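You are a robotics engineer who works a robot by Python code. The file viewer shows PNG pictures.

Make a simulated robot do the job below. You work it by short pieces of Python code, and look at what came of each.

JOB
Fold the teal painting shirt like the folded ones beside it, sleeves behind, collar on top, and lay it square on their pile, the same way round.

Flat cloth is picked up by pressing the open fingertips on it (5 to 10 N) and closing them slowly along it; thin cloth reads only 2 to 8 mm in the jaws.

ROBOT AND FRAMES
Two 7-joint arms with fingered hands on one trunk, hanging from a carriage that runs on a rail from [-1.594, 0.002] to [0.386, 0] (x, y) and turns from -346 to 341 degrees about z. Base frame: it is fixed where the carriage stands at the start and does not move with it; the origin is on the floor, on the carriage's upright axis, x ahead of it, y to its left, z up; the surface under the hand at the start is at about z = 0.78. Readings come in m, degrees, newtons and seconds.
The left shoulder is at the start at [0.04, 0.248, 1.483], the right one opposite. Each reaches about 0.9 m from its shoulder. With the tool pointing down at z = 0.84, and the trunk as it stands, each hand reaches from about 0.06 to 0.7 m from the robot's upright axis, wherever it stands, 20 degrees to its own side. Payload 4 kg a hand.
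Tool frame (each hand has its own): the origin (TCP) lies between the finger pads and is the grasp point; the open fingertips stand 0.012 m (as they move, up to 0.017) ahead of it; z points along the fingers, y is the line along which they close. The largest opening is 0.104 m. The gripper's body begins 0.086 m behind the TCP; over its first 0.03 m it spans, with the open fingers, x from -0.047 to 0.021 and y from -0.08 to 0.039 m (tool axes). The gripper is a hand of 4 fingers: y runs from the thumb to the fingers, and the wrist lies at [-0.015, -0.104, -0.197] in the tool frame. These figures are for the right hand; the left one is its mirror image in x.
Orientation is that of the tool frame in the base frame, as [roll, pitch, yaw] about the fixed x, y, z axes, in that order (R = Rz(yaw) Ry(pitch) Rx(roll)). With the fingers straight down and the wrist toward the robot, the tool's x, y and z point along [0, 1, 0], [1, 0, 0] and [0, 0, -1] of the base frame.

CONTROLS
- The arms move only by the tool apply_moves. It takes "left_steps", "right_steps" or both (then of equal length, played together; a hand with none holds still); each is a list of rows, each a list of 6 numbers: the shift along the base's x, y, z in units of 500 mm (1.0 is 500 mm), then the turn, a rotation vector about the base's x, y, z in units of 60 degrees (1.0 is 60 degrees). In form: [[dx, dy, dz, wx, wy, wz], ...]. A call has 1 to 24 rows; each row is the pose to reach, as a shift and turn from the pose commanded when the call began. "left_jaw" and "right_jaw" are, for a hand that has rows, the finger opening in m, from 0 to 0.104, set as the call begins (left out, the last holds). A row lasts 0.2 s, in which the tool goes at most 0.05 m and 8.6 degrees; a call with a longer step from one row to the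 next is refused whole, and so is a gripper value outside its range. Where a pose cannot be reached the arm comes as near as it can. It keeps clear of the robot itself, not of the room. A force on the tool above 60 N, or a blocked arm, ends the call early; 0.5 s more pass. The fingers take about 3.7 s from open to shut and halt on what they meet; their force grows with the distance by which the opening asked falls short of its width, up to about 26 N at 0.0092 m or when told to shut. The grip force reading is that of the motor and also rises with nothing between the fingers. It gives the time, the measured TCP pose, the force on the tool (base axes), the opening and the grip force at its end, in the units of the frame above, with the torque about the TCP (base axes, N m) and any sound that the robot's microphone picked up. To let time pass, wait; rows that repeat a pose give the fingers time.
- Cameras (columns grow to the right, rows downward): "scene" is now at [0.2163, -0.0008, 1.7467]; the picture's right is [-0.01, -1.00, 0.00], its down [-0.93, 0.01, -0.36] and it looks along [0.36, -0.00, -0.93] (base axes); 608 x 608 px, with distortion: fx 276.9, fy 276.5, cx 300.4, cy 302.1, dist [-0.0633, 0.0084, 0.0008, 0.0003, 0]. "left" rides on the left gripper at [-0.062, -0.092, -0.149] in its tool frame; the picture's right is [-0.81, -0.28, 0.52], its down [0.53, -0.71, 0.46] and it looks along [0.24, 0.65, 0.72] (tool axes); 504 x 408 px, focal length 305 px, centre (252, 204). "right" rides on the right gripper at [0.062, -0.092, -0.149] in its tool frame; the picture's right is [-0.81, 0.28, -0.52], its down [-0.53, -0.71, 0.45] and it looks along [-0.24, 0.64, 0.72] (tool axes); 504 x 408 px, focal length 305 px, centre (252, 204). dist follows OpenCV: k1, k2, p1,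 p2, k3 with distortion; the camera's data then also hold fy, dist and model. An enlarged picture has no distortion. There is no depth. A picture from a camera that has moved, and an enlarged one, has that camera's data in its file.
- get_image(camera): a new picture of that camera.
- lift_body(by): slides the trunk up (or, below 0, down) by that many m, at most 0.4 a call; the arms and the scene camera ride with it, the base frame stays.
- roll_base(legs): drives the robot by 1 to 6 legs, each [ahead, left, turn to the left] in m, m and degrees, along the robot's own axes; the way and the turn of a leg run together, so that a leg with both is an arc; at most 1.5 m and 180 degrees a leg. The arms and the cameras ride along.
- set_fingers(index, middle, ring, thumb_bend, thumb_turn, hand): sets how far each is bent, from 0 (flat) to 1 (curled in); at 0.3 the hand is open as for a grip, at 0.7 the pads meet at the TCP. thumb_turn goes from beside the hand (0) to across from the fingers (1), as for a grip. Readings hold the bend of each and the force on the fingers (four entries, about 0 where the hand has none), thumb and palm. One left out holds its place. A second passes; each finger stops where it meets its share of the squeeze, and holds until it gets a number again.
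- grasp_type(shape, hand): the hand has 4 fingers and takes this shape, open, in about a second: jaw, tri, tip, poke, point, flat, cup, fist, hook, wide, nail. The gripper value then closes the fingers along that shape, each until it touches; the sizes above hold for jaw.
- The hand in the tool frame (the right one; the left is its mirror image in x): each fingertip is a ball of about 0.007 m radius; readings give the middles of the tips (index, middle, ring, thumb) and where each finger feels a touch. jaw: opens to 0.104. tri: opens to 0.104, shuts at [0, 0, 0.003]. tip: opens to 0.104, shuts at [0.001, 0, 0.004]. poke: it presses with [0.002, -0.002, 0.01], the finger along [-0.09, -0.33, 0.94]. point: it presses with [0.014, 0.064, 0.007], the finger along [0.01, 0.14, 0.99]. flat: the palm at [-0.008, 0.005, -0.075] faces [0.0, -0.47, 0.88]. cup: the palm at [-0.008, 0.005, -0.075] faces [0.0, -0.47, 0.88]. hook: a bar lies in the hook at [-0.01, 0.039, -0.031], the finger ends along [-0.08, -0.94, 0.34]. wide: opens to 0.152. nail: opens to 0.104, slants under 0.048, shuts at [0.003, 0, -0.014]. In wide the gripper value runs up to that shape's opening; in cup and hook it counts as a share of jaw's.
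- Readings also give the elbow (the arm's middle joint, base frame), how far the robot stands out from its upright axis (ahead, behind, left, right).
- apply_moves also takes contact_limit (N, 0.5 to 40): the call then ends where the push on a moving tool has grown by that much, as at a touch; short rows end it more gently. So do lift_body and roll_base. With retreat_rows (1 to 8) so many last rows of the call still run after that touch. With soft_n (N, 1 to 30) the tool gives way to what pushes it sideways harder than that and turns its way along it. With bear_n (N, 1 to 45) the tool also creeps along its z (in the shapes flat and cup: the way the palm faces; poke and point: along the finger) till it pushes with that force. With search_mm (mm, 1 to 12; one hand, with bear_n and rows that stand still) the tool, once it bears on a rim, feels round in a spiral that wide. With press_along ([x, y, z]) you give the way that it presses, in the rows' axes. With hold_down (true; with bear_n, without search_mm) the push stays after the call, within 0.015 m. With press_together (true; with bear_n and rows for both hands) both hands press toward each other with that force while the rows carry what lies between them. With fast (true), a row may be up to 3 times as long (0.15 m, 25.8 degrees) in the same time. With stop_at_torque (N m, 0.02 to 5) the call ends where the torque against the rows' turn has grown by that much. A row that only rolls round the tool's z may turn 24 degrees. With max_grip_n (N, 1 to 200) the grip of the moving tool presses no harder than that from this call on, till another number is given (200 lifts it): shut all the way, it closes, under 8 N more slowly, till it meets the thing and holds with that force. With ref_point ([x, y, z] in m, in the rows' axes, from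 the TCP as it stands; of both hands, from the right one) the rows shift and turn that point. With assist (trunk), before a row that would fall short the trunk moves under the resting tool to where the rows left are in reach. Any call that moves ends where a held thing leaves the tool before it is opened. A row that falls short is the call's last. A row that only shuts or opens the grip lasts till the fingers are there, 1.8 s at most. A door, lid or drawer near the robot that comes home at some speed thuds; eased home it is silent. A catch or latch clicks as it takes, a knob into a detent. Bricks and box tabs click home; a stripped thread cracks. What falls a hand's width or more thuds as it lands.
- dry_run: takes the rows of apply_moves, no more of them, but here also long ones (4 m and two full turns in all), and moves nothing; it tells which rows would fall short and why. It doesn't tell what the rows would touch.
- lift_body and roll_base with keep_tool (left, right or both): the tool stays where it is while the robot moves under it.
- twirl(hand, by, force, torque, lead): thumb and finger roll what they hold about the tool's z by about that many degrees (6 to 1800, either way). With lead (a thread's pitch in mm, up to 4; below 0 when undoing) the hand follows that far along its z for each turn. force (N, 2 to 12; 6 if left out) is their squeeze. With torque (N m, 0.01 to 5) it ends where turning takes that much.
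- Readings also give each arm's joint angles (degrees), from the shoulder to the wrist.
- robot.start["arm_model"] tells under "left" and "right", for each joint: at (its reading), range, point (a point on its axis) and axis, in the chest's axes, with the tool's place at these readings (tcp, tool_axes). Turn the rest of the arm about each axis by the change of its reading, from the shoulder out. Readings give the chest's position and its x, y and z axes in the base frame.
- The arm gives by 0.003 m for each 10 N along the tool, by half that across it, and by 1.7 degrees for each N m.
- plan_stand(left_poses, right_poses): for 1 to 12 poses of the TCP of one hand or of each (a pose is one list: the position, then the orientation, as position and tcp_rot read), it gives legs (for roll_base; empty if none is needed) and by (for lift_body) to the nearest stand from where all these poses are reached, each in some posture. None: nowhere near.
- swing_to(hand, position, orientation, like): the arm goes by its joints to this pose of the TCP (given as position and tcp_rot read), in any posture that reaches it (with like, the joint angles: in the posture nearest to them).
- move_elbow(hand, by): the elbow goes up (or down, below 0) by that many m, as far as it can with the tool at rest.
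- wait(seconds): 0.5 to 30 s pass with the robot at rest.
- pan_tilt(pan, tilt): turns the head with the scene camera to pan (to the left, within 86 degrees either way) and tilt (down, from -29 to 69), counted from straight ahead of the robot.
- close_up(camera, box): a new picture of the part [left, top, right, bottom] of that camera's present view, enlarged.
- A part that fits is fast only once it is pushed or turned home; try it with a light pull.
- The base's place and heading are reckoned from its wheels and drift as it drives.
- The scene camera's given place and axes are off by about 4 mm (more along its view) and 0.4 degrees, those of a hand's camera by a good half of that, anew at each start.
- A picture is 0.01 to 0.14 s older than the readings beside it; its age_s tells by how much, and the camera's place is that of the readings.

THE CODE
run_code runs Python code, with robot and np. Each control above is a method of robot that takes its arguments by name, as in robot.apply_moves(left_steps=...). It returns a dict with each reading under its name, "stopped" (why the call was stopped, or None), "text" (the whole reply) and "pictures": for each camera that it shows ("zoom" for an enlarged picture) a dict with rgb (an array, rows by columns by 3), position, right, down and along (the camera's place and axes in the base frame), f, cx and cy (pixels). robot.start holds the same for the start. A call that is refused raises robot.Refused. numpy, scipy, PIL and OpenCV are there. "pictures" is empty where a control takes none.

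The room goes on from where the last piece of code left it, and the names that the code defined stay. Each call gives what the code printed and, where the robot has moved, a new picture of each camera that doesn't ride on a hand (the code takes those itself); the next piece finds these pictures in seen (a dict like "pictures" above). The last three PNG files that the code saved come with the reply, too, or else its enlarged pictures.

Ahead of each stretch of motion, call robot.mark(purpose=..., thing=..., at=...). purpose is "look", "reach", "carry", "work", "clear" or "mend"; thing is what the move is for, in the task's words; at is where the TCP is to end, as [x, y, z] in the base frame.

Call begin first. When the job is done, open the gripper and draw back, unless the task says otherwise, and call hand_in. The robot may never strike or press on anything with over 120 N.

Request:
begin()

```text
The code runs in /workdir/runs/start0.
time_s: 0.0
left_position: [0.584, 0.1149, 1.0374]
left_tcp_rot: [179.7, 0.0, 90.1]
left_wrist_force: [0.0, 0.0, 0.0]
left_torque: [0.0, 0.0, 0.0]
left_finger_gap: 0.1035
left_grip_force: 0.0
left_shape: jaw
left_bend: [0.3, 0.3, 0.3, 0.3, 0.97]
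left_finger forces: [0.0, 0.0, 0.0, 0.0, 0.1, 0.0]
left_fingertips: [[-0.0067, 0.058, 0.0027], [0.0112, 0.0592, 0.0041], [0.0279, 0.0596, -0.0002], [0.0005, -0.0596, 0.0015]]
left_joint angles: [20.9, 14.0, -33.1, 91.1, 2.4, -69.8, 34.7]
left_elbow: [0.1781, 0.3099, 1.194]
right_position: [0.5333, -0.3389, 0.9986]
right_tcp_rot: [-179.9, -0.4, 90.1]
right_wrist_force: [0.0, 0.0, 0.0]
right_torque: [0.0, 0.0, 0.0]
right_finger_gap: 0.1038
right_grip_force: 0.0
right_shape: jaw
right_bend: [0.3, 0.3, 0.3, 0.3, 0.97]
right_finger forces: [0.0, 0.0, 0.0, 0.0, 0.0, 0.0]
right_fingertips: [[0.0065, 0.0582, 0.0027], [-0.0114, 0.0591, 0.0043], [-0.0284, 0.0587, -0.0005], [-0.0006, -0.0588, 0.0023]]
right_joint angles: [1.2, 22.1, -1.8, 96.8, 19.8, -60.1, 4.8]
right_elbow: [0.0771, -0.3701, 1.1822]
trunk travel left (down, up): [-0.685, 0.078]
robot x, y, heading: [0.0008, -0.001, -0.0]
stands out: [0.66, 0.09, 0.38, 0.44]
chest position: [0.0001, 0.0001, 1.4827]
chest axes: [[1.0, 0.0, 0.0], [0.0, 1.0, 0.0], [0.0, 0.0, 1.0]]
head pan, tilt: [-0.8, 68.8]
at 0 s; pictures: scene
```

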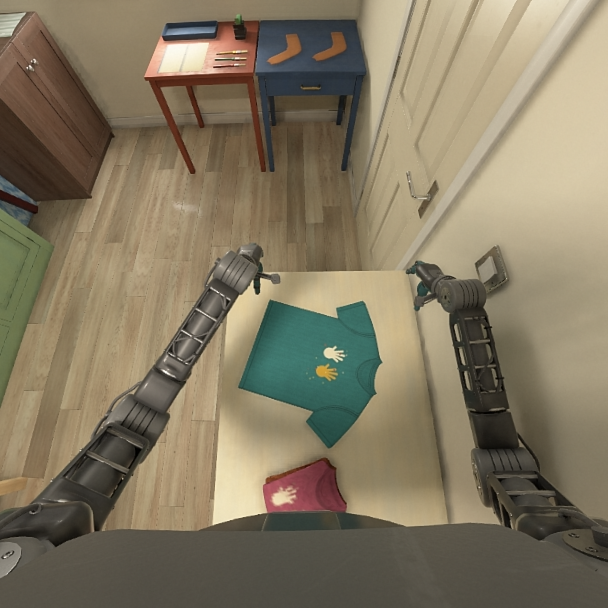

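```python
print(robot.start.keys())
p=robot.start['pictures']['scene']
print({k:v for k,v in p.items() if k!='rgb'})
print(robot.start['arm_model'])
from PIL import Image
r=robot.close_up(camera='scene',box=[220,270,420,470])
z=r['pictures']['zoom']; print({k:v for k,v in z.items() if k!='rgb'}, z['rgb'].shape)
Image.fromarray(z['rgb']).save('z1.png')
z1=z
r=robot.close_up(camera='scene',box=[240,430,370,560])
z2=r['pictures']['zoom'];Image.fromarray(z2['rgb']).save('z2.png')
```

```text
dict_keys(['stopped', 'text', 'time_s', 'left_position', 'left_tcp_rot', 'left_wrist_force', 'left_torque', 'left_finger_gap', 'left_grip_force', 'left_shape', 'left_bend', 'left_finger forces', 'left_fingertips', 'left_joint angles', 'left_elbow', 'right_position', 'right_tcp_rot', 'right_wrist_force', 'right_torque', 'right_finger_gap', 'right_grip_force', 'right_shape', 'right_bend', 'right_finger forces', 'right_fingertips', 'right_joint angles', 'right_elbow', 'trunk travel left (down, up)', 'robot x, y, heading', 'stands out', 'chest position', 'chest axes', 'head pan, tilt', 'pictures', 'arm_model'])
{'position': array([ 2.1630e-01, -8.0000e-04,  1.7467e+00]), 'right': array([-0.0134, -0.9999,  0.    ]), 'down': array([-0.932 ,  0.0125, -0.3624]), 'along': array([ 0.3623, -0.0049, -0.932 ]), 'f': 276.9, 'cx': 300.4, 'cy': 302.1, 'fy': 276.5, 'dist': array([-0.0633,  0.0084,  0.0008,  0.0003,  0.    ]), 'model': 'radial', 'age_s': 0.024}
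{'left': {'at': [20.92, 13.97, -33.05, 91.1, 2.41, -69.82, 34.72], 'range': [[-66.0, 170.0], [-23.0, 147.0], [-147.0, 147.0], [2.0, 144.0], [-164.0, 164.0], [-115.0, 115.0], [-172.0, 172.0]], 'point': [[0.04, 0.1765, 0.0], [0.04, 0.2483, 0.0], [0.0737, 0.2718, -0.0882], [0.178, 0.3103, -0.2887], [0.2817, 0.2574, -0.2947], [0.4785, 0.1298, -0.2484], [0.5118, 0.1298, -0.2921]], 'axis': [[0.0, -1.0, 0.0], [0.9341, 0.0, 0.3571], [-0.3465, -0.2414, 0.9065], [-0.4372, -0.8134, -0.3837], [-0.8231, 0.5338, -0.1937], [-0.4521, -0.8224, -0.3454], [-0.6065, -0.0006, 0.7951]], 'slides': [False, False, False, False, False, False, False], 'tcp': [0.5841, 0.1149, -0.445], 'tool_axes': [[-0.001, 1.0, 0.0], [1.0, 0.001, 0.0058], [0.0058, 0.0, -1.0]]}, 'right': {'at': [1.2, 22.14, -1.78, 96.8, 19.8, -60.05, 4.81], 'range': [[-66.0, 170.0], [-23.0, 147.0], [-147.0, 147.0], [2.0, 144.0], [-164.0, 164.0], [-115.0, 115.0], [-172.0, 172.0]], 'point': [[0.04, -0.1765, 0.0], [0.04, -0.2483, 0.0], [0.0419, -0.285, -0.0901], [0.077, -0.3697, -0.3002], [0.1927, -0.3729, -0.3151], [0.4294, -0.3554, -0.2867], [0.4623, -0.3551, -0.3307]], 'axis': [[0.0, -1.0, 0.0], [-0.9998, 0.0, -0.021], [0.0194, -0.3769, -0.926], [0.0231, -0.9258, 0.3773], [0.9902, 0.0732, 0.1188], [0.0684, -0.9967, 0.0439], [0.5997, 0.0059, -0.8002]], 'slides': [False, False, False, False, False, False, False], 'tcp': [0.5333, -0.339, -0.4841], 'tool_axes': [[-0.0012, 1.0, 0.0064], [1.0, 0.0012, -0.0026], [-0.0026, 0.0064, -1.0]]}}
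{'position': array([ 2.1630e-01, -8.0000e-04,  1.7467e+00]), 'right': array([-0.0134, -0.9999,  0.    ]), 'down': array([-0.932 ,  0.0125, -0.3624]), 'along': array([ 0.3623, -0.0049, -0.932 ]), 'f': 815.6, 'cx': 243.5, 'cy': 96.0, 'age_s': 0.024} (608, 608, 3)
at 0 s; pictures: z1.png, z2.png
```

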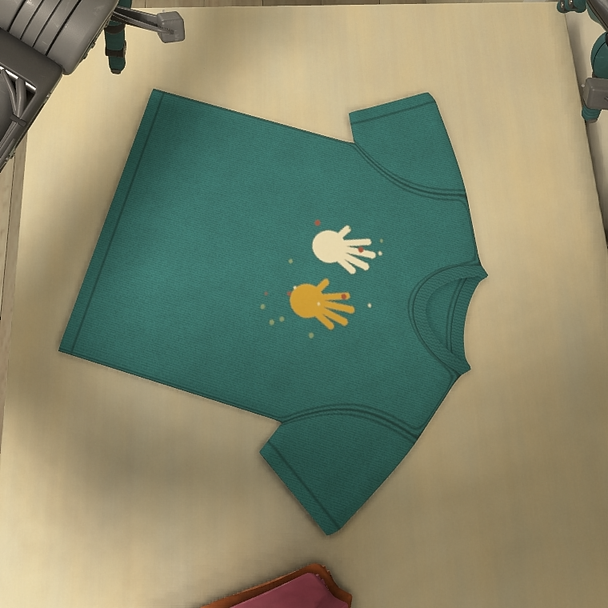

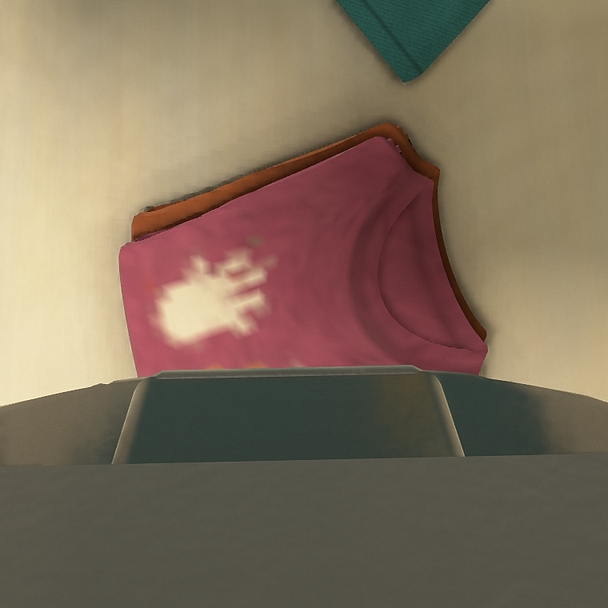

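```python
import cv2, numpy as np
from PIL import Image, ImageDraw
from scipy.spatial.transform import Rotation as Rot
def proj(p,P):
    P=np.asarray(P,float); d=P-np.array(p['position'])
    x=d@np.array(p['right']);y=d@np.array(p['down']);z=d@np.array(p['along'])
    x=x/z;y=y/z
    if p.get('dist') is not None:
        k1,k2,p1,p2,k3=p['dist'];r2=x*x+y*y;g=1+k1*r2+k2*r2*r2+k3*r2**3
        x,y=x*g+2*p1*x*y+p2*(r2+2*x*x),y*g+p1*(r2+2*y*y)+2*p2*x*y
    return np.stack([p['f']*x+p['cx'],p.get('fy',p['f'])*y+p['cy']],-1)
def ray(p,u,v):
    if p.get('dist') is not None:
        K=np.array([[p['f'],0,p['cx']],[0,p.get('fy',p['f']),p['cy']],[0,0,1]])
        x,y=cv2.undistortPoints(np.array([[[u,v]]],float),K,np.array(p['dist']))[0,0]
    else: x,y=(u-p['cx'])/p['f'],(v-p['cy'])/p['f']
    return x*np.array(p['right'])+y*np.array(p['down'])+np.array(p['along'])
def bp(p,u,v,z=0.78):
    d=ray(p,u,v);o=np.array(p['position']);return o+d*(z-o[2])/d[2]
def ortho(p,xr,yr,z=0.78,res=0.001,name=None,grid=0.05):
    xs=np.arange(xr[1],xr[0],-res);ys=np.arange(yr[1],yr[0],-res)
    X,Y=np.meshgrid(xs,ys,indexing='ij');P=np.stack([X,Y,np.full_like(X,z)],-1)
    uv=proj(p,P).astype(np.float32)
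    im=cv2.remap(np.ascontiguousarray(p['rgb']),uv[...,0],uv[...,1],cv2.INTER_CUBIC)
    if name:
        I=Image.fromarray(im);D=ImageDraw.Draw(I,'RGBA')
        if grid:
            for x in np.arange(np.ceil(xr[0]/grid)*grid,xr[1],grid):
                r=(xr[1]-x)/res;D.line([(0,r),(I.width,r)],fill=(255,255,255,60));D.text((2,r-10),'%.2f'%x,fill=(255,0,0,255))
            for y in np.arange(np.ceil(yr[0]/grid)*grid,yr[1],grid):
                c=(yr[1]-y)/res;D.line([(c,0),(c,I.height)],fill=(255,255,255,60));D.text((c+2,2),'%.2f'%y,fill=(255,0,0,255))
        I.save(name)
    return im
p0=robot.start['pictures']['scene']
ortho(p0,(-0.2,0.8),(-0.55,0.4),name='o.png')
pts=dict(hemFar=(154,89),hemNear=(59,350),pitFar=(354,143),pitNear=(282,421),cuffFarLow=(349,112),cuffFarUp=(432,93),shFar=(466,195),colFar=(487,275),colNear=(470,370),shNear=(417,439),cuffNearUp=(331,535),cuffNearLow=(260,452),colFront=(408,310),colBack=(466,322))
S={k:bp(z1,*v) for k,v in pts.items()}
for k,v in S.items():print(k,v.round(4))
for k,v in dict(a=(120,247),b=(385,137),c=(435,180),d=(487,345),e=(133,215),f=(395,123)).items():print(k,bp(z2,*v,z=0.8).round(4))
for uv in [(228,272),(407,270),(213,520),(447,520)]:print(bp(p0,*uv).round(3))
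for c in ['left','right']:
    r=robot.get_image(camera=c);Image.fromarray(r['pictures'][c]['rgb']).save(c+'.png')
```

```text
hemFar [0.6032 0.1082 0.78  ]
hemNear [0.2858 0.2075 0.78  ]
pitFar [ 0.5275 -0.1425  0.78  ]
pitNear [ 0.2076 -0.0431  0.78  ]
cuffFarLow [ 0.5686 -0.1387  0.78  ]
cuffFarUp [ 0.593 -0.246  0.78 ]
shFar [ 0.4595 -0.2743  0.78  ]
colFar [ 0.3632 -0.2882  0.78  ]
colNear [ 0.258  -0.2562  0.78  ]
shNear [ 0.1873 -0.1901  0.78  ]
cuffNearUp [ 0.0955 -0.0912  0.78  ]
cuffNearLow [ 0.1766 -0.0182  0.78  ]
colFront [ 0.3246 -0.1921  0.78  ]
colBack [ 0.3103 -0.2576  0.78  ]
a [5.000e-04 1.141e-01 8.000e-01]
b [ 0.0639 -0.0703  0.8   ]
c [ 0.0372 -0.1039  0.8   ]
d [-0.0583 -0.1329  0.8   ]
e [0.0192 0.1058 0.8   ]
f [ 0.0724 -0.0777  0.8   ]
[0.723 0.277 0.78 ]
[ 0.723 -0.43   0.78 ]
[-0.098  0.263  0.78 ]
[-0.113 -0.435  0.78 ]
at 0 s; pictures: o.png, left.png, right.png
```

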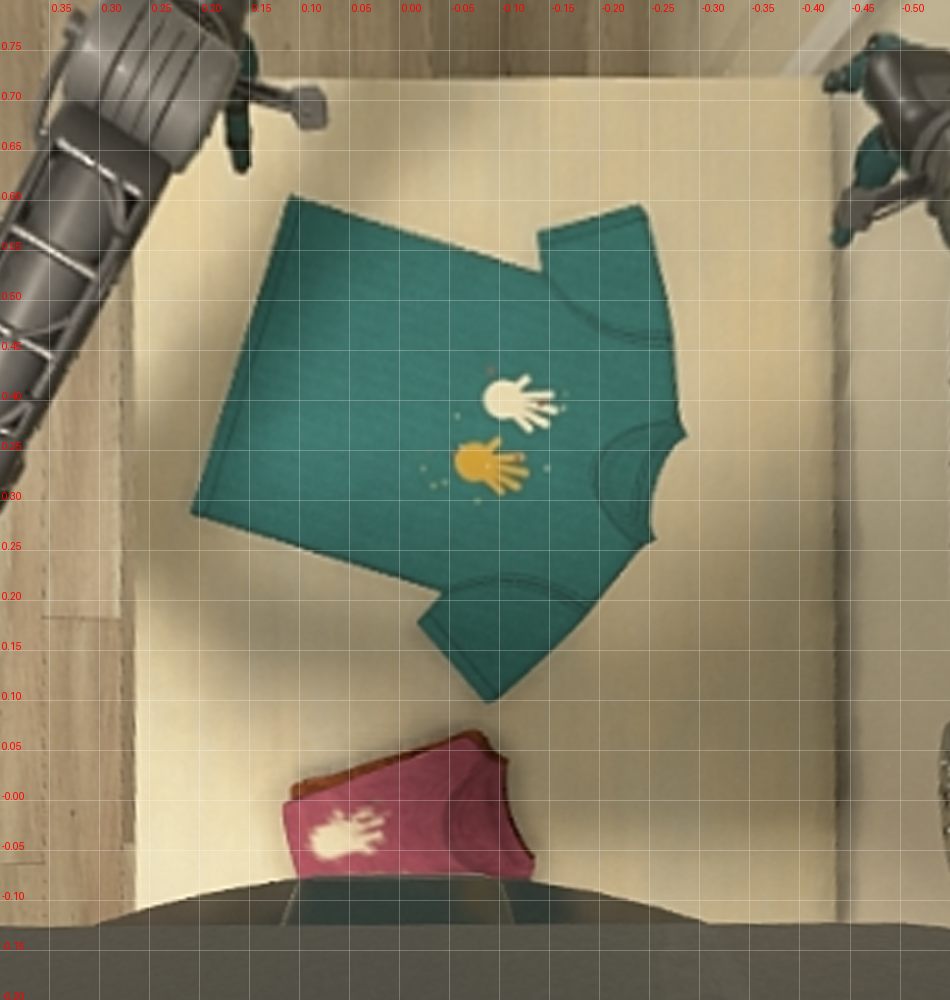

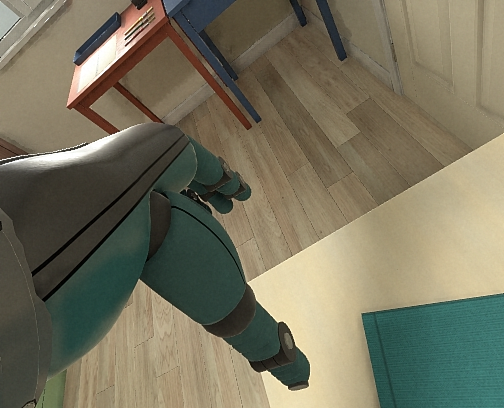

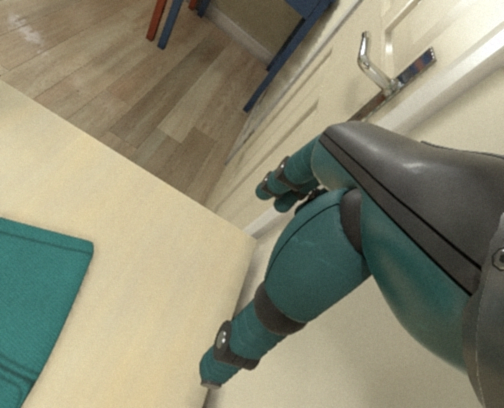

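```python
r=robot.close_up(camera='scene',box=[335,340,405,410]);Image.fromarray(r['pictures']['zoom']['rgb']).save('a.png')
r=robot.close_up(camera='left',box=[340,280,504,408]);zl=r['pictures']['zoom'];Image.fromarray(zl['rgb']).save('b.png')
r=robot.close_up(camera='right',box=[0,200,160,408]);zr=r['pictures']['zoom'];Image.fromarray(zr['rgb']).save('c.png')
for uv in [(352,205),(350,172),(360,250),(345,125)]:print(bp(p0,*uv,z=0).round(3))
hm=(S['hemFar']+S['hemNear'])/2;cm=(S['colFar']+S['colNear'])/2
V=(cm-hm)/np.linalg.norm(cm-hm);U=np.array([-V[1],V[0],0])
print(hm,V,U,np.degrees(np.arctan2(V[1],V[0])))
for k,v in S.items():print(k,round((v-hm)@U,4),round((v-hm)@V,4))
```

```text
[ 1.718 -0.43  -0.   ]
[ 2.072 -0.445  0.   ]
[ 1.301 -0.453  0.   ]
[ 2.674 -0.451 -0.   ]
[0.44448349 0.15785924 0.78      ] [-0.2972063  -0.95481329  0.        ] [ 0.95481329 -0.2972063   0.        ] -107.28988391592632
hemFar 0.1663 0.0003
hemNear -0.1663 -0.0003
pitFar 0.1685 0.2621
pitNear -0.1665 0.2623
cuffFarLow 0.2067 0.2463
cuffFarUp 0.2618 0.3415
shFar 0.1428 0.4082
colFar 0.055 0.45
colNear -0.055 0.4508
shNear -0.1421 0.4087
cuffNearUp -0.2591 0.3416
cuffNearLow -0.2034 0.2478
colFront -0.0105 0.3698
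colBack -0.0047 0.4365
at 0 s; pictures: a.png, b.png, c.png
```

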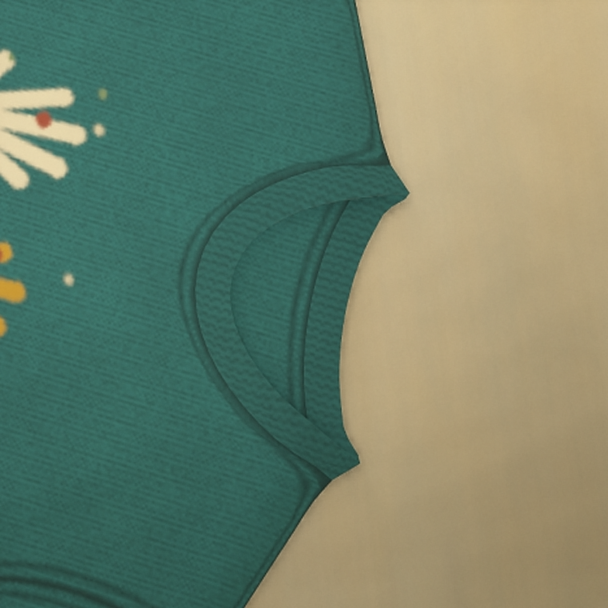

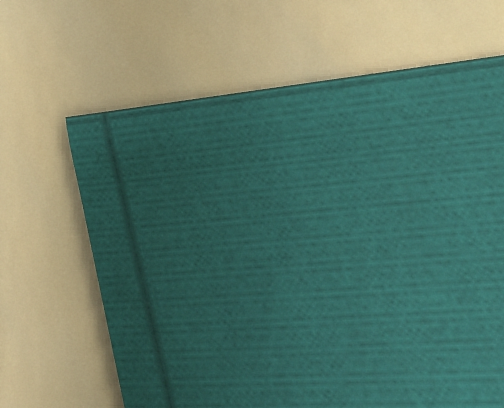

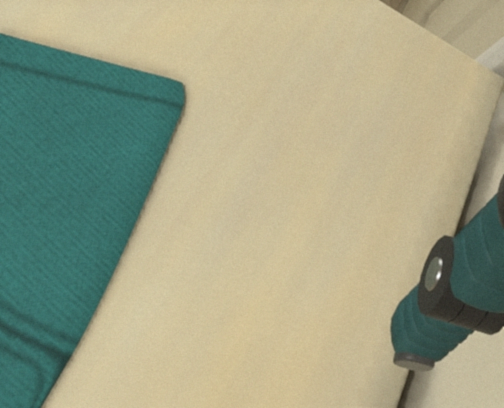

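```python
def tri(obs):
    A=np.zeros((3,3));b=np.zeros(3)
    for p,u,v in obs:
        d=ray(p,u,v);d/=np.linalg.norm(d);M=np.eye(3)-np.outer(d,d);A+=M;b+=M@np.array(p['position'])
    return np.linalg.solve(A,b)
print(tri([(z1,154,89),(zl,66,117)]),tri([(z1,432,93),(zr,184,84)]))
def show(r,keys=('position','tcp_rot','wrist_force','finger_gap','grip_force','elbow','joint angles')):
    print('t',r.get('time_s'),'stopped',r['stopped'],'base',r.get('robot x, y, heading'),'out',r.get('stands out'),'chest',r.get('chest position'))
    for h in ('left','right'):
        print(' ',h,{k:r.get(h+'_'+k) for k in keys})
robot.mark(purpose='reach',thing='teal painting shirt',at=[0.42,0.19,1.04])
r=robot.roll_base(legs=[[-0.15,0,7]])
print(r['text']);last=r
p1=robot.get_image(camera='scene')['pictures']['scene']
c=proj(p1,[-0.04,0,0.8]);print(c)
z3=robot.close_up(camera='scene',box=[int(c[0]-55),int(c[1]-55),int(c[0]+55),int(c[1]+55)])['pictures']['zoom']
Image.fromarray(z3['rgb']).save('a.png')
ortho(z3,(-0.22,0.14),(-0.2,0.18),z=0.80,res=0.0005,name='o.png')
```

```text
[0.60216593 0.10750482 0.7823427 ] [ 0.57951956 -0.239626    0.80369624]
time_s: 1.7
left_position: [0.4173, 0.1857, 1.0375]
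left_tcp_rot: [179.7, 0.0, 97.0]
left_wrist_force: [0.3, -0.2, 0.3]
left_torque: [0.04, 0.04, 0.01]
left_finger_gap: 0.1038
left_grip_force: 0.1
left_shape: jaw
left_bend: [0.3, 0.3, 0.3, 0.3, 0.97]
left_finger forces: [0.0, 0.0, 0.1, 0.0, 0.1, 0.1]
left_fingertips: [[-0.0067, 0.058, 0.0027], [0.0112, 0.0592, 0.0041], [0.0279, 0.0596, -0.0002], [0.0005, -0.0596, 0.0015]]
left_joint angles: [20.9, 14.0, -33.1, 91.1, 2.4, -69.8, 34.7]
left_elbow: [-0.0101, 0.3299, 1.1938]
right_position: [0.4221, -0.271, 0.9986]
right_tcp_rot: [-179.9, -0.4, 97.1]
right_wrist_force: [0.0, 0.2, -0.1]
right_torque: [-0.03, -0.01, -0.01]
right_finger_gap: 0.1038
right_grip_force: 0.0
right_shape: jaw
right_bend: [0.3, 0.3, 0.3, 0.3, 0.97]
right_finger forces: [0.0, 0.0, 0.0, 0.0, 0.0, 0.0]
right_fingertips: [[0.0065, 0.0582, 0.0027], [-0.0114, 0.0591, 0.0043], [-0.0284, 0.0587, -0.0005], [-0.0006, -0.0588, 0.0023]]
right_joint angles: [1.2, 22.1, -1.8, 96.8, 19.8, -60.0, 4.8]
right_elbow: [-0.027, -0.357, 1.1818]
trunk travel left (down, up): [-0.685, 0.078]
robot x, y, heading: [-0.1502, 0.0002, 7.0]
stands out: [0.66, 0.09, 0.38, 0.44]
chest position: [-0.1488, 0.0006, 1.4827]
chest axes: [[0.9926, 0.1216, 0.0001], [-0.1216, 0.9926, 0.0], [-0.0001, 0.0, 1.0]]
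head pan, tilt: [-0.8, 68.8]
[305.05898935 445.50459022]
at 2 s; pictures: scene, a.png, o.png
```

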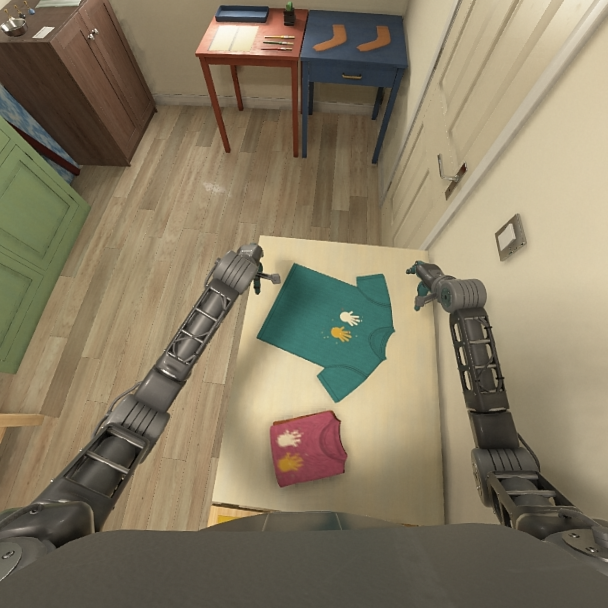

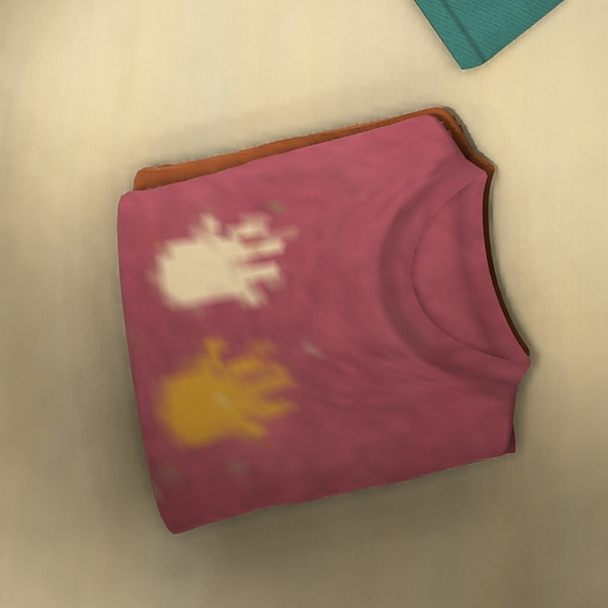

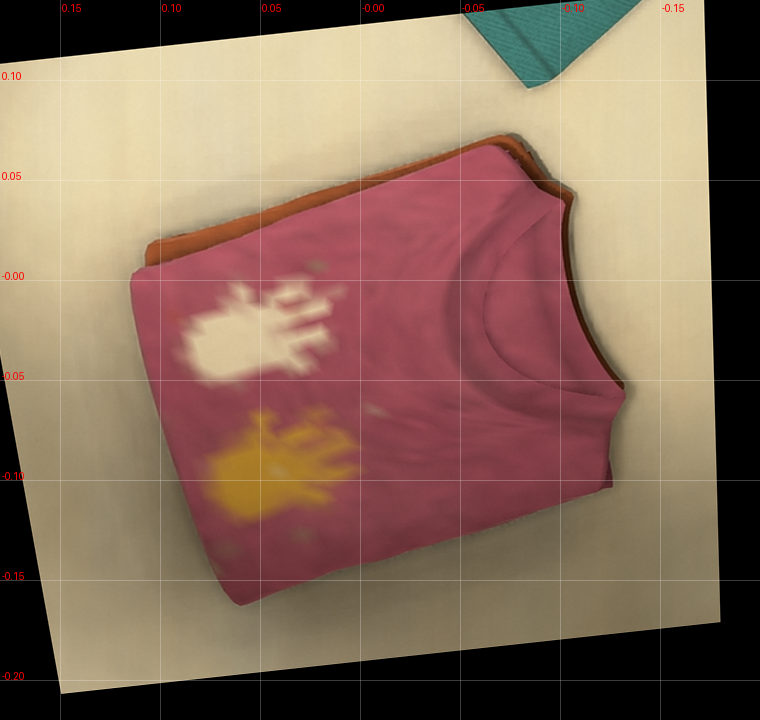

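```python
print('pile',tri([(z2,487,345),(z3,529,362)]),tri([(z2,120,247),(z3,119,195)]),tri([(z2,385,137),(z3,430,115)]),tri([(z2,133,215),(z3,136,170)]))
print(bp(zr,184,84,0.782),bp(z1,434,95,0.782),bp(zl,66,117,0.782),bp(z1,154,89,0.782))
c=proj(p1,[0.35,-0.04,0.78])
z4=robot.close_up(camera='scene',box=[int(c[0]-85),int(c[1]-85),int(c[0]+85),int(c[1]+85)])['pictures']['zoom']
ortho(z4,(0.05,0.65),(-0.35,0.28),z=0.782,name='o.png')
Z=np.array([0,0,1.])
def Rtool(head,tilt=0,roll=0):
    # tool y along heading (deg); tilt>0: fingers lean toward tool +y, wrist back
    return Rot.from_euler('z',head,degrees=True)*Rot.from_euler('y',-tilt,degrees=True)*Rot.from_euler('x',roll,degrees=True)*Rot.from_matrix(np.array([[0,1,0],[1,0,0],[0,0,-1.]]).T)
def pose(r,h): return np.array(r[h+'_position']),Rot.from_euler('xyz',r[h+'_tcp_rot'],degrees=True)
def rows_of(cur,ps): return [list((p-cur[0])/0.5)+list((R*cur[1].inv()).as_rotvec()/np.radians(60)) for p,R in ps]
def P6(p,R): return [float(x) for x in p]+[float(x) for x in R.as_euler('xyz',degrees=True)]
def hv(a): return np.array([np.cos(np.radians(a)),np.sin(np.radians(a)),0])
hU=np.degrees(np.arctan2(U[1],U[0]))
gL=hm-0.089*U+0.025*V; gR=hm-0.089*U+0.402*V
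C=np.array([0.35,-0.03,0.78]);hP=18.5;U2=hv(hP);V2=hv(hP-90)
def both(u,h,tilt,span=0.377):
    m=C-0.0115*V2+u*U2+h*Z
    return (m-V2*span/2,Rtool(hP,tilt)),(m+V2*span/2,Rtool(hP,tilt))
seq=[((gL+0.02*Z,Rtool(hU)),(gR+0.02*Z,Rtool(hU))),both(-0.11,0.35,30),both(0.10,0.15,30),both(-0.065,0.02,30)]
d=robot.dry_run(left_steps=rows_of(pose(last,'left'),[s[0] for s in seq]),right_steps=rows_of(pose(last,'right'),[s[1] for s in seq]))
print(d)
print(gL,gR)
```

```text
pile [-0.05755251 -0.13213138  0.80234277] [0.00428424 0.11292967 0.8160489 ] [ 0.06735696 -0.06656366  0.81938089] [0.01747415 0.10730051 0.79153304]
[ 0.58372058 -0.23740688  0.782     ] [ 0.58943265 -0.24774673  0.782     ] [0.60217091 0.10713875 0.782     ] [0.60240184 0.10795393 0.782     ]
{'stopped': None, 'text': 'every row is in reach\nleft fingertips at the last pose, as now bent (base frame): [[0.276, 0.15, 0.827], [0.271, 0.166, 0.826], [0.265, 0.182, 0.83], [0.177, 0.123, 0.769]]\nright fingertips at the last pose, as now bent (base frame): [[0.391, -0.197, 0.826], [0.398, -0.212, 0.826], [0.402, -0.229, 0.83], [0.297, -0.235, 0.769]]', 'every row is in reach': '', 'left fingertips at the last pose, as now bent (base frame)': [[0.276, 0.15, 0.827], [0.271, 0.166, 0.826], [0.265, 0.182, 0.83], [0.177, 0.123, 0.769]], 'right fingertips at the last pose, as now bent (base frame)': [[0.391, -0.197, 0.826], [0.398, -0.212, 0.826], [0.402, -0.229, 0.83], [0.297, -0.235, 0.769]], 'pictures': {}}
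[0.35207495 0.16044027 0.78      ] [ 0.24002817 -0.19952434  0.78      ]
at 2 s; pictures: scene, o.png
```

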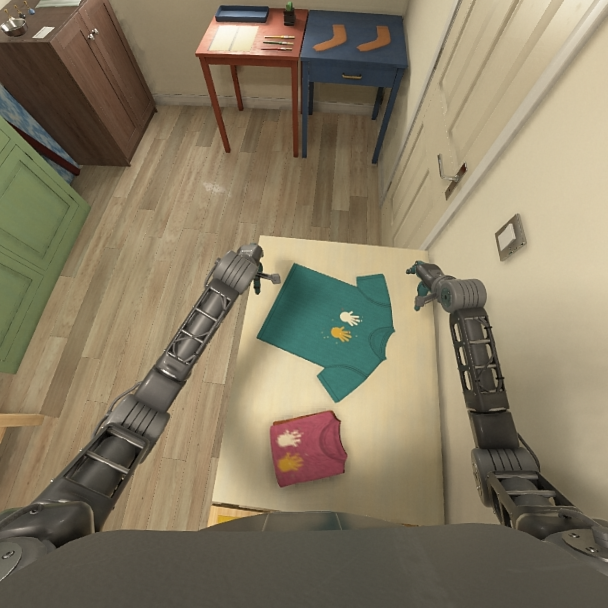

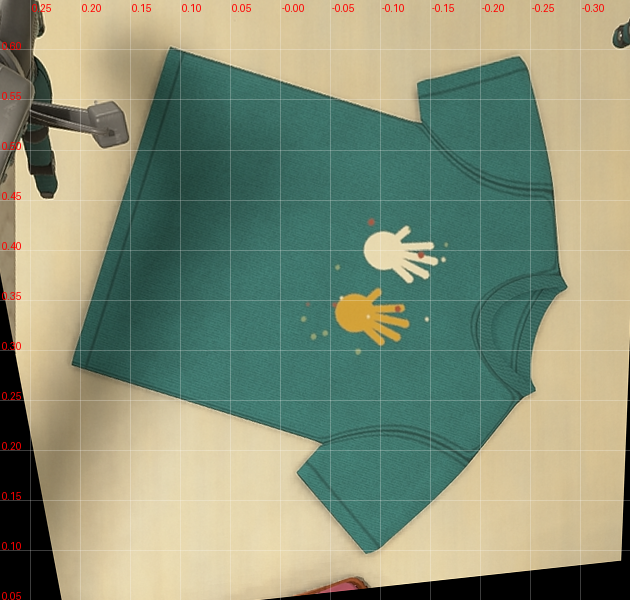

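```python
from scipy.spatial.transform import Slerp
from scipy.interpolate import PchipInterpolator
def path(wl,wr,step=0.035,ang=7.0,ease=True,nmin=2):
    ws=[w for w in (wl,wr) if w is not None]
    n=len(ws[0]);t=[0.]
    for i in range(1,n):
        t.append(t[-1]+max(1e-3,max(max(np.linalg.norm(w[i][0]-w[i-1][0])/step,np.degrees((w[i][1]*w[i-1][1].inv()).magnitude())/ang) for w in ws)))
    t=np.array(t);N=max(nmin,int(np.ceil(t[-1]))+(2 if ease else 0))
    wts=np.ones(N)
    if ease and N>=4: wts[0]=0.45;wts[1]=0.8;wts[-1]=0.4;wts[-2]=0.75
    s=np.minimum(np.cumsum(wts)/wts.sum()*t[-1],t[-1])
    out=[]
    for w in (wl,wr):
        if w is None: out.append(None);continue
        P=PchipInterpolator(t,np.array([x[0] for x in w]))(s);R=Slerp(t,Rot.concatenate([x[1] for x in w]))(s)
        out.append([(P[i],R[i]) for i in range(N)])
    return out
def go(wl=None,wr=None,step=0.035,ang=7.0,ease=True,dry=False,hold=0,**kw):
    global last
    cl,cr=pose(last,'left'),pose(last,'right')
    pl,pr=path([cl]+wl if wl else None,[cr]+wr if wr else None,step,ang,ease)
    a={}
    if pl:a['left_steps']=[[float(x) for x in r] for r in rows_of(cl,pl+pl[-1:]*hold)]
    if pr:a['right_steps']=[[float(x) for x in r] for r in rows_of(cr,pr+pr[-1:]*hold)]
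    if dry: return robot.dry_run(**a)['text']
    last=robot.apply_moves(**a,**kw);show(last);return last
def hands(name='h.png',marks=()):
    global HP
    HP={};ims=[]
    for c in ('left','right'):
        p=robot.get_image(camera=c)['pictures'][c];HP[c]=p
        I=Image.fromarray(p['rgb']).resize((756,612),Image.LANCZOS);D=ImageDraw.Draw(I)
        for m in marks:
            if (np.array(m)-p['position'])@p['along']>0.02:
                u,v=(proj(p,m)+0.5)*1.5;D.ellipse([u-3,v-3,u+3,v+3],outline=(255,0,0))
        ims.append(np.array(I))
    Image.fromarray(np.hstack(ims)).save(name)
robot.mark(purpose='reach',thing='teal painting shirt',at=[float(x) for x in gR+0.018*Z])
go([(gL+0.11*Z+np.array([0.01,0.004,0]),Rtool(hU+3)),(gL+0.05*Z,Rtool(hU))],[(gR+0.11*Z+np.array([0.025,-0.008,0]),Rtool(hU+3)),(gR+0.05*Z,Rtool(hU))],left_jaw=0.045,right_jaw=0.045,step=0.03)
print(last['left_fingertips'],last['right_fingertips'])
hands(marks=[v+0.002*Z for v in S.values()]+[gL,gR])
```

```text
t 4.4 stopped None base [-0.1507, 0.0002, 7.0] out [0.58, 0.12, 0.39, 0.38] chest [-0.1493, 0.0005, 1.4826]
  left {'position': [0.351, 0.16, 0.8301], 'tcp_rot': [-180.0, -0.2, 72.8], 'wrist_force': [0.3, 0.0, 0.4], 'finger_gap': 0.0434, 'grip_force': 0.0, 'elbow': [-0.036, 0.3289, 1.183], 'joint angles': [16.7, 15.1, -44.3, 64.5, 14.5, -31.9, 14.5]}
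  right {'position': [0.2393, -0.1989, 0.8298], 'tcp_rot': [179.9, 0.0, 72.9], 'wrist_force': [0.0, -0.1, 0.1], 'finger_gap': 0.0443, 'grip_force': 0.0, 'elbow': [-0.1592, -0.311, 1.1741], 'joint angles': [-21.2, 12.1, -15.8, 93.9, -28.2, -45.9, 60.0]}
[[-0.0064, 0.0293, 0.0037], [0.0116, 0.0296, 0.0042], [0.027, 0.0297, 0.0004], [0.0, -0.0299, 0.0037]] [[0.0056, 0.0293, 0.0041], [-0.0107, 0.0299, 0.0044], [-0.0272, 0.0305, 0.0004], [0.0, -0.0301, 0.0029]]
at 4 s; pictures: scene, h.png
```

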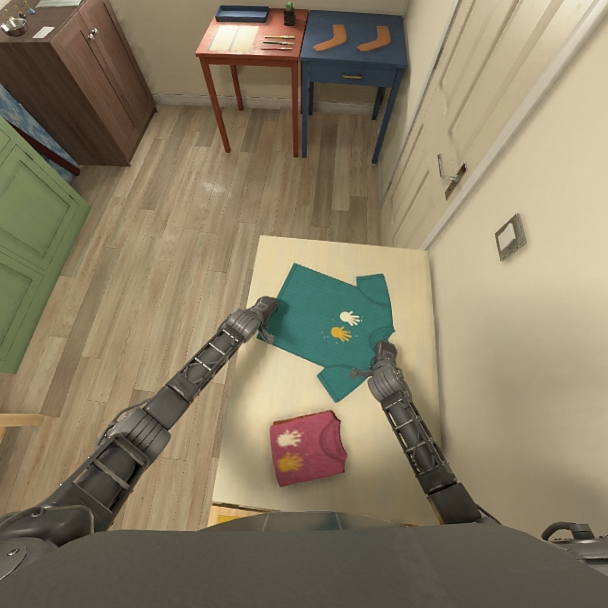

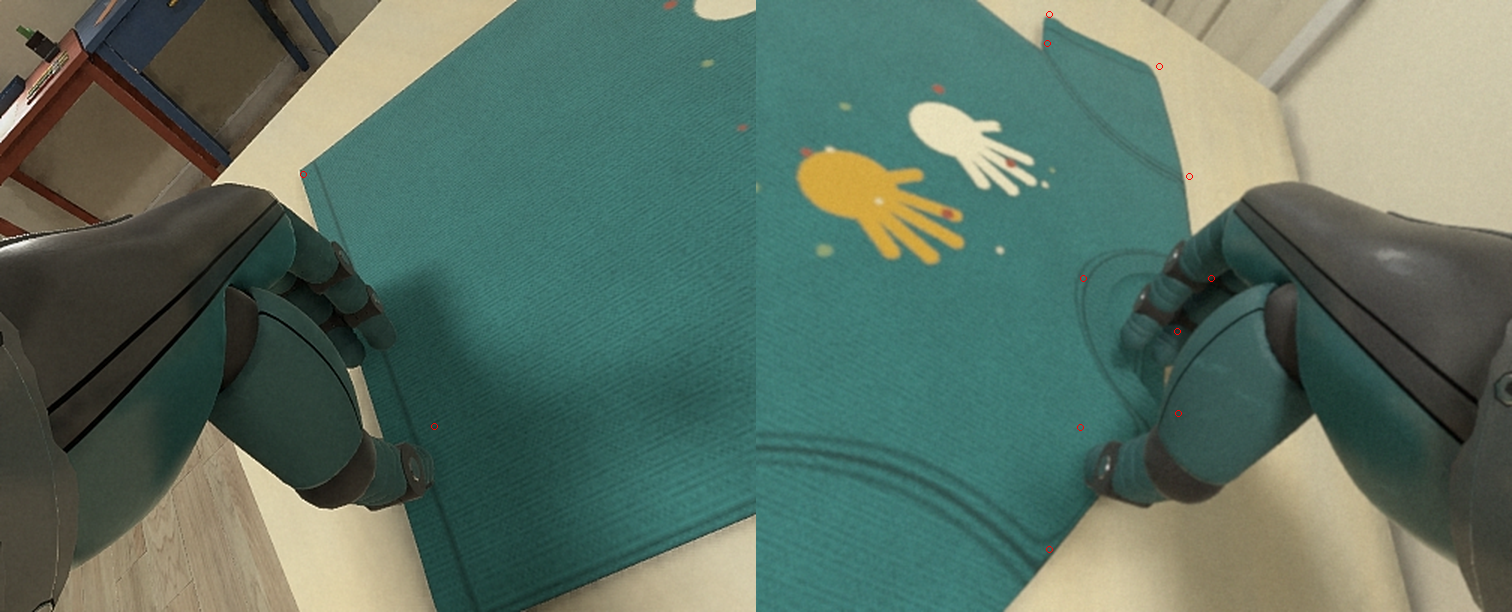

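```python
go([(gL+0.021*Z,Rtool(hU))],[(gR+0.021*Z+0.001*V*-1,Rtool(hU))],step=0.015,ease=False)
still=lambda n:[[0.]*6]*n
last=robot.apply_moves(left_steps=still(4),right_steps=still(4),bear_n=7);print(last['text'])
```

```text
t 5.3 stopped None base [-0.1507, 0.0002, 7.0] out [0.58, 0.1, 0.38, 0.38] chest [-0.1493, 0.0006, 1.4821]
  left {'position': [0.3524, 0.16, 0.8014], 'tcp_rot': [179.8, 0.3, 72.8], 'wrist_force': [-0.1, -0.1, 0.2], 'finger_gap': 0.0434, 'grip_force': 0.0, 'elbow': [-0.023, 0.3142, 1.1839], 'joint angles': [18.7, 12.3, -45.4, 55.3, 16.3, -25.9, 12.7]}
  right {'position': [0.2406, -0.199, 0.8014], 'tcp_rot': [179.9, 0.1, 72.4], 'wrist_force': [-0.2, 0.2, 0.3], 'finger_gap': 0.0443, 'grip_force': 0.1, 'elbow': [-0.142, -0.3139, 1.1709], 'joint angles': [-18.0, 13.2, -18.7, 87.0, -30.5, -43.6, 66.2]}
time_s: 6.6
left_position: [0.3543, 0.1599, 0.7959]
left_tcp_rot: [179.6, 0.3, 72.8]
left_wrist_force: [-1.9, 0.4, 9.0]
left_mean force: [-1.13, 0.04, 4.82]
left_torque: [0.07, 0.02, 0.03]
left_finger_gap: 0.045
left_grip_force: 0.0
left_shape: jaw
left_bend: [0.54, 0.54, 0.52, 0.52, 1.0]
left_finger forces: [0.1, 0.0, 0.1, 0.1, 0.0, 0.0]
left_fingertips: [[-0.0064, 0.0293, 0.0037], [0.0109, 0.029, 0.0035], [0.027, 0.0297, 0.0004], [-0.0008, -0.0313, 0.0032]]
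left_joint angles: [19.3, 11.5, -45.7, 53.0, 16.8, -24.3, 12.2]
left_elbow: [-0.019, 0.31, 1.185]
right_position: [0.2414, -0.199, 0.7925]
right_tcp_rot: [179.9, 0.0, 72.4]
right_wrist_force: [-1.4, -0.2, 6.1]
right_mean force: [-0.6, 0.21, 2.09]
right_torque: [-0.04, 0.03, -0.02]
right_finger_gap: 0.045
right_grip_force: 0.2
right_shape: jaw
right_bend: [0.53, 0.53, 0.52, 0.52, 1.0]
right_finger forces: [0.0, 0.0, 0.0, 0.1, 0.0, 0.0]
right_fingertips: [[0.0056, 0.0293, 0.0041], [-0.0113, 0.0299, 0.0044], [-0.0272, 0.0305, 0.0004], [0.0005, -0.0306, 0.0029]]
right_joint angles: [-17.3, 12.6, -18.6, 84.7, -31.5, -42.2, 67.0]
right_elbow: [-0.139, -0.31, 1.1689]
left joints allow a turn about the tool's z of: [10.0, -40.0]
right joints allow a turn about the tool's z of: [60.0, -350.0]
trunk travel left (down, up): [-0.685, 0.078]
robot x, y, heading: [-0.1507, 0.0002, 7.0]
stands out: [0.58, 0.1, 0.37, 0.38]
chest position: [-0.1491, 0.0007, 1.4823]
chest axes: [[0.9926, 0.1217, 0.0003], [-0.1217, 0.9926, 0.0], [-0.0003, 0.0, 1.0]]
head pan, tilt: [-0.8, 68.8]
at 7 s; pictures: scene
```

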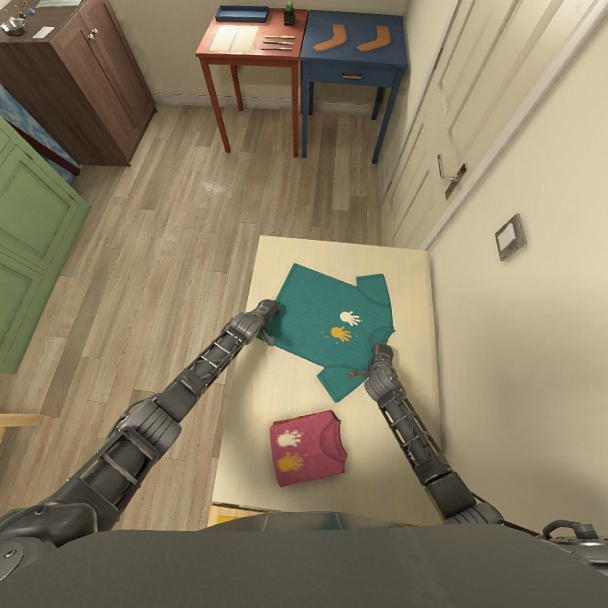

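```python
last=robot.apply_moves(left_steps=still(9),right_steps=still(9),bear_n=7,left_jaw=0,right_jaw=0);print(last['text'])
hands()
```

```text
time_s: 10.9
left_position: [0.3543, 0.1592, 0.7963]
left_tcp_rot: [179.6, 0.4, 72.8]
left_wrist_force: [-1.0, -0.9, 6.8]
left_mean force: [-1.15, -0.94, 7.18]
left_torque: [0.05, 0.0, 0.02]
left_finger_gap: 0.0
left_grip_force: 26.0
left_shape: jaw
left_bend: [0.69, 0.71, 0.72, 0.69, 1.0]
left_finger forces: [0.0, 0.1, 0.0, 0.0, 0.0, 0.1]
left_fingertips: [[-0.0053, 0.0048, 0.0044], [0.0127, 0.0014, 0.0031], [0.0271, 0.0008, 0.0013], [0.0003, -0.0091, 0.0035]]
left_joint angles: [19.3, 11.6, -45.7, 53.2, 16.9, -24.4, 12.1]
left_elbow: [-0.019, 0.31, 1.185]
right_position: [0.2419, -0.1986, 0.7924]
right_tcp_rot: [179.9, -0.2, 72.4]
right_wrist_force: [-0.9, 1.6, 6.9]
right_mean force: [-1.08, 1.4, 6.97]
right_torque: [0.01, -0.01, -0.02]
right_finger_gap: 0.0
right_grip_force: 25.5
right_shape: jaw
right_bend: [0.7, 0.71, 0.72, 0.68, 1.0]
right_finger forces: [0.0, 0.2, 0.1, 0.0, 0.1, 0.0]
right_fingertips: [[0.0054, 0.0033, 0.0041], [-0.0126, 0.0031, 0.0038], [-0.027, -0.0013, -0.0009], [-0.0005, -0.0117, 0.003]]
right_joint angles: [-17.3, 12.6, -18.5, 84.7, -31.4, -42.0, 67.0]
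right_elbow: [-0.139, -0.31, 1.1689]
left joints allow a turn about the tool's z of: [10.0, -40.0]
right joints allow a turn about the tool's z of: [60.0, -350.0]
trunk travel left (down, up): [-0.685, 0.078]
robot x, y, heading: [-0.1507, 0.0002, 7.0]
stands out: [0.57, 0.1, 0.37, 0.38]
chest position: [-0.149, 0.0007, 1.4821]
chest axes: [[0.9926, 0.1217, 0.0005], [-0.1217, 0.9926, 0.0], [-0.0004, -0.0001, 1.0]]
head pan, tilt: [-0.8, 68.8]
at 11 s; pictures: scene, h.png
```

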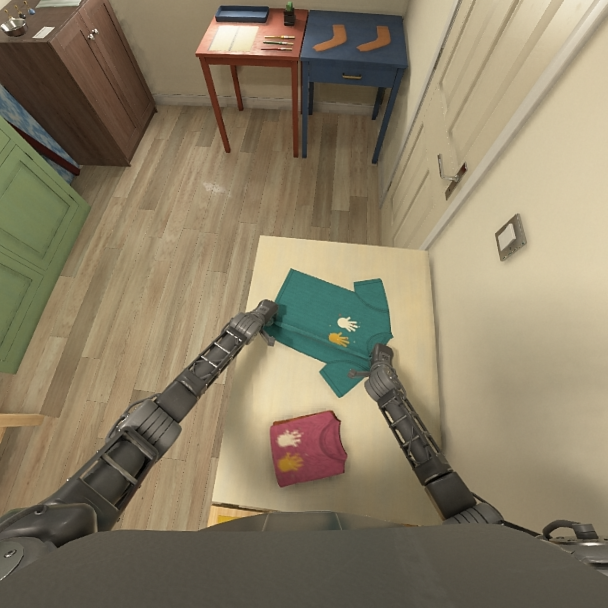

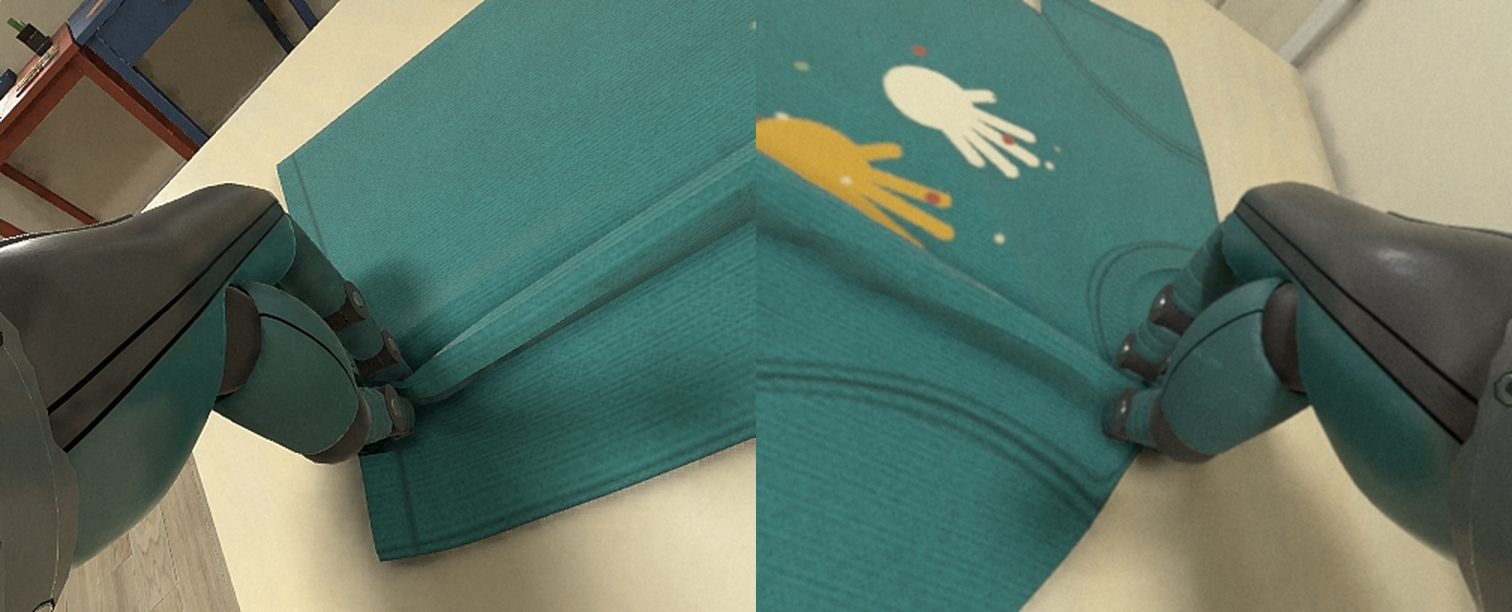

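```python
def zoomw(P,half,name=None,cam='scene'):
    p=robot.get_image(camera=cam)['pictures'][cam]
    c=proj(p,P);H,W=p['rgb'].shape[:2]
    b=[int(max(0,c[0]-half)),int(max(0,c[1]-half)),int(min(W,c[0]+half)),int(min(H,c[1]+half))]
    z=robot.close_up(camera=cam,box=b)['pictures']['zoom']
    if name:Image.fromarray(z['rgb']).save(name)
    return z
a=zoomw(last['left_position'],60,cam='left');b=zoomw(last['right_position'],60,cam='right')
Image.fromarray(np.hstack([a['rgb'],b['rgb']])).save('a.png')
z=zoomw([0.35,-0.04,0.78],85);ortho(z,(0.05,0.65),(-0.35,0.28),z=0.782,name='o.png');
```

```text
at 11 s; pictures: a.png, o.png
```

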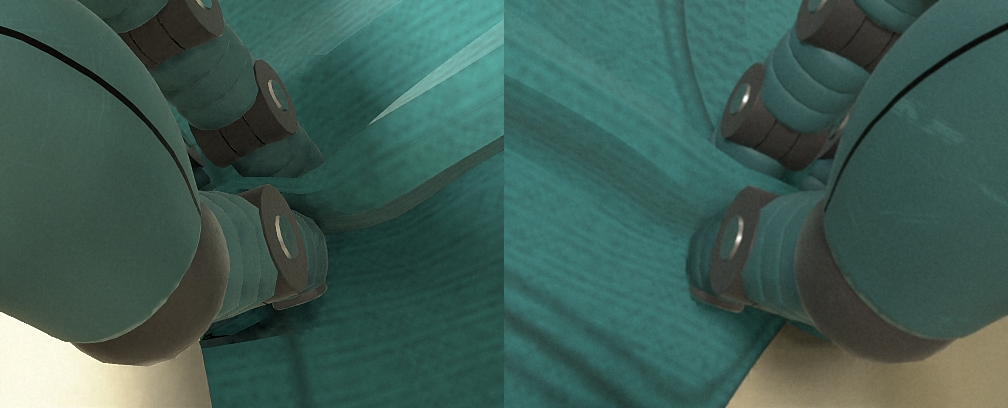

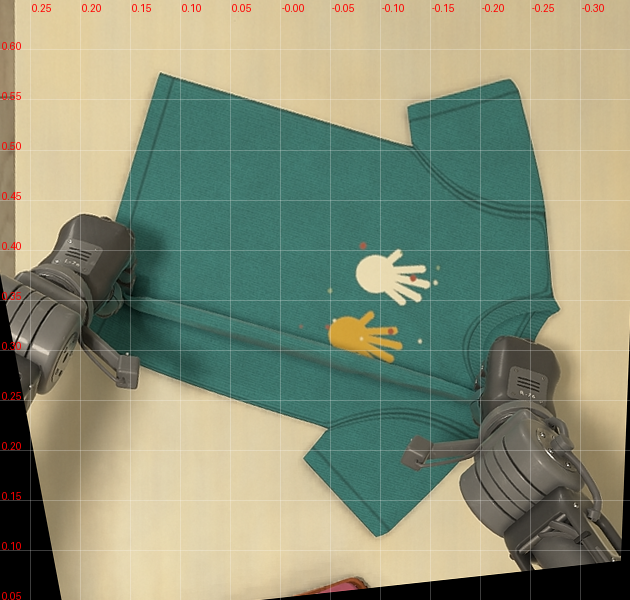

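```python
L0=np.array(last['left_position']);R0=np.array(last['right_position'])
span=np.linalg.norm((L0-R0)[:2]);print(span)
def pair(m,head,tilt,span):
    v=hv(head-90);m=np.array(m,float)
    return (m-v*span/2,Rtool(head,tilt)),(m+v*span/2,Rtool(head,tilt))
def go2(ps,**kw): return go([p[0] for p in ps],[p[1] for p in ps],**kw)
M0=(L0+R0)/2
robot.mark(purpose='work',thing='teal painting shirt',at=[0.31,-0.23,1.13])
go2([pair([M0[0],M0[1],0.83],hU,0,span+0.001),pair([M0[0],M0[1]-0.005,0.92],hU+8,8,span+0.003)],step=0.025)
hands()
```

```text
0.37503946459006154
t 13.0 stopped None base [-0.1507, 0.0002, 7.0] out [0.53, 0.12, 0.41, 0.44] chest [-0.1493, 0.0007, 1.4826]
  left {'position': [0.3267, 0.1635, 0.9163], 'tcp_rot': [172.4, -0.4, 80.6], 'wrist_force': [-0.3, -0.8, -0.2], 'finger_gap': 0.0, 'grip_force': 26.0, 'elbow': [-0.112, 0.344, 1.1709], 'joint angles': [2.5, 18.8, -34.8, 91.4, -1.8, -41.2, 26.4]}
  right {'position': [0.2661, -0.2114, 0.9178], 'tcp_rot': [172.5, 0.2, 80.6], 'wrist_force': [-0.5, 1.1, -0.1], 'finger_gap': 0.0, 'grip_force': 25.7, 'elbow': [-0.16, -0.3711, 1.1949], 'joint angles': [-24.0, 23.1, -17.4, 109.5, -24.0, -48.7, 57.0]}
at 14 s; pictures: scene, h.png
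```

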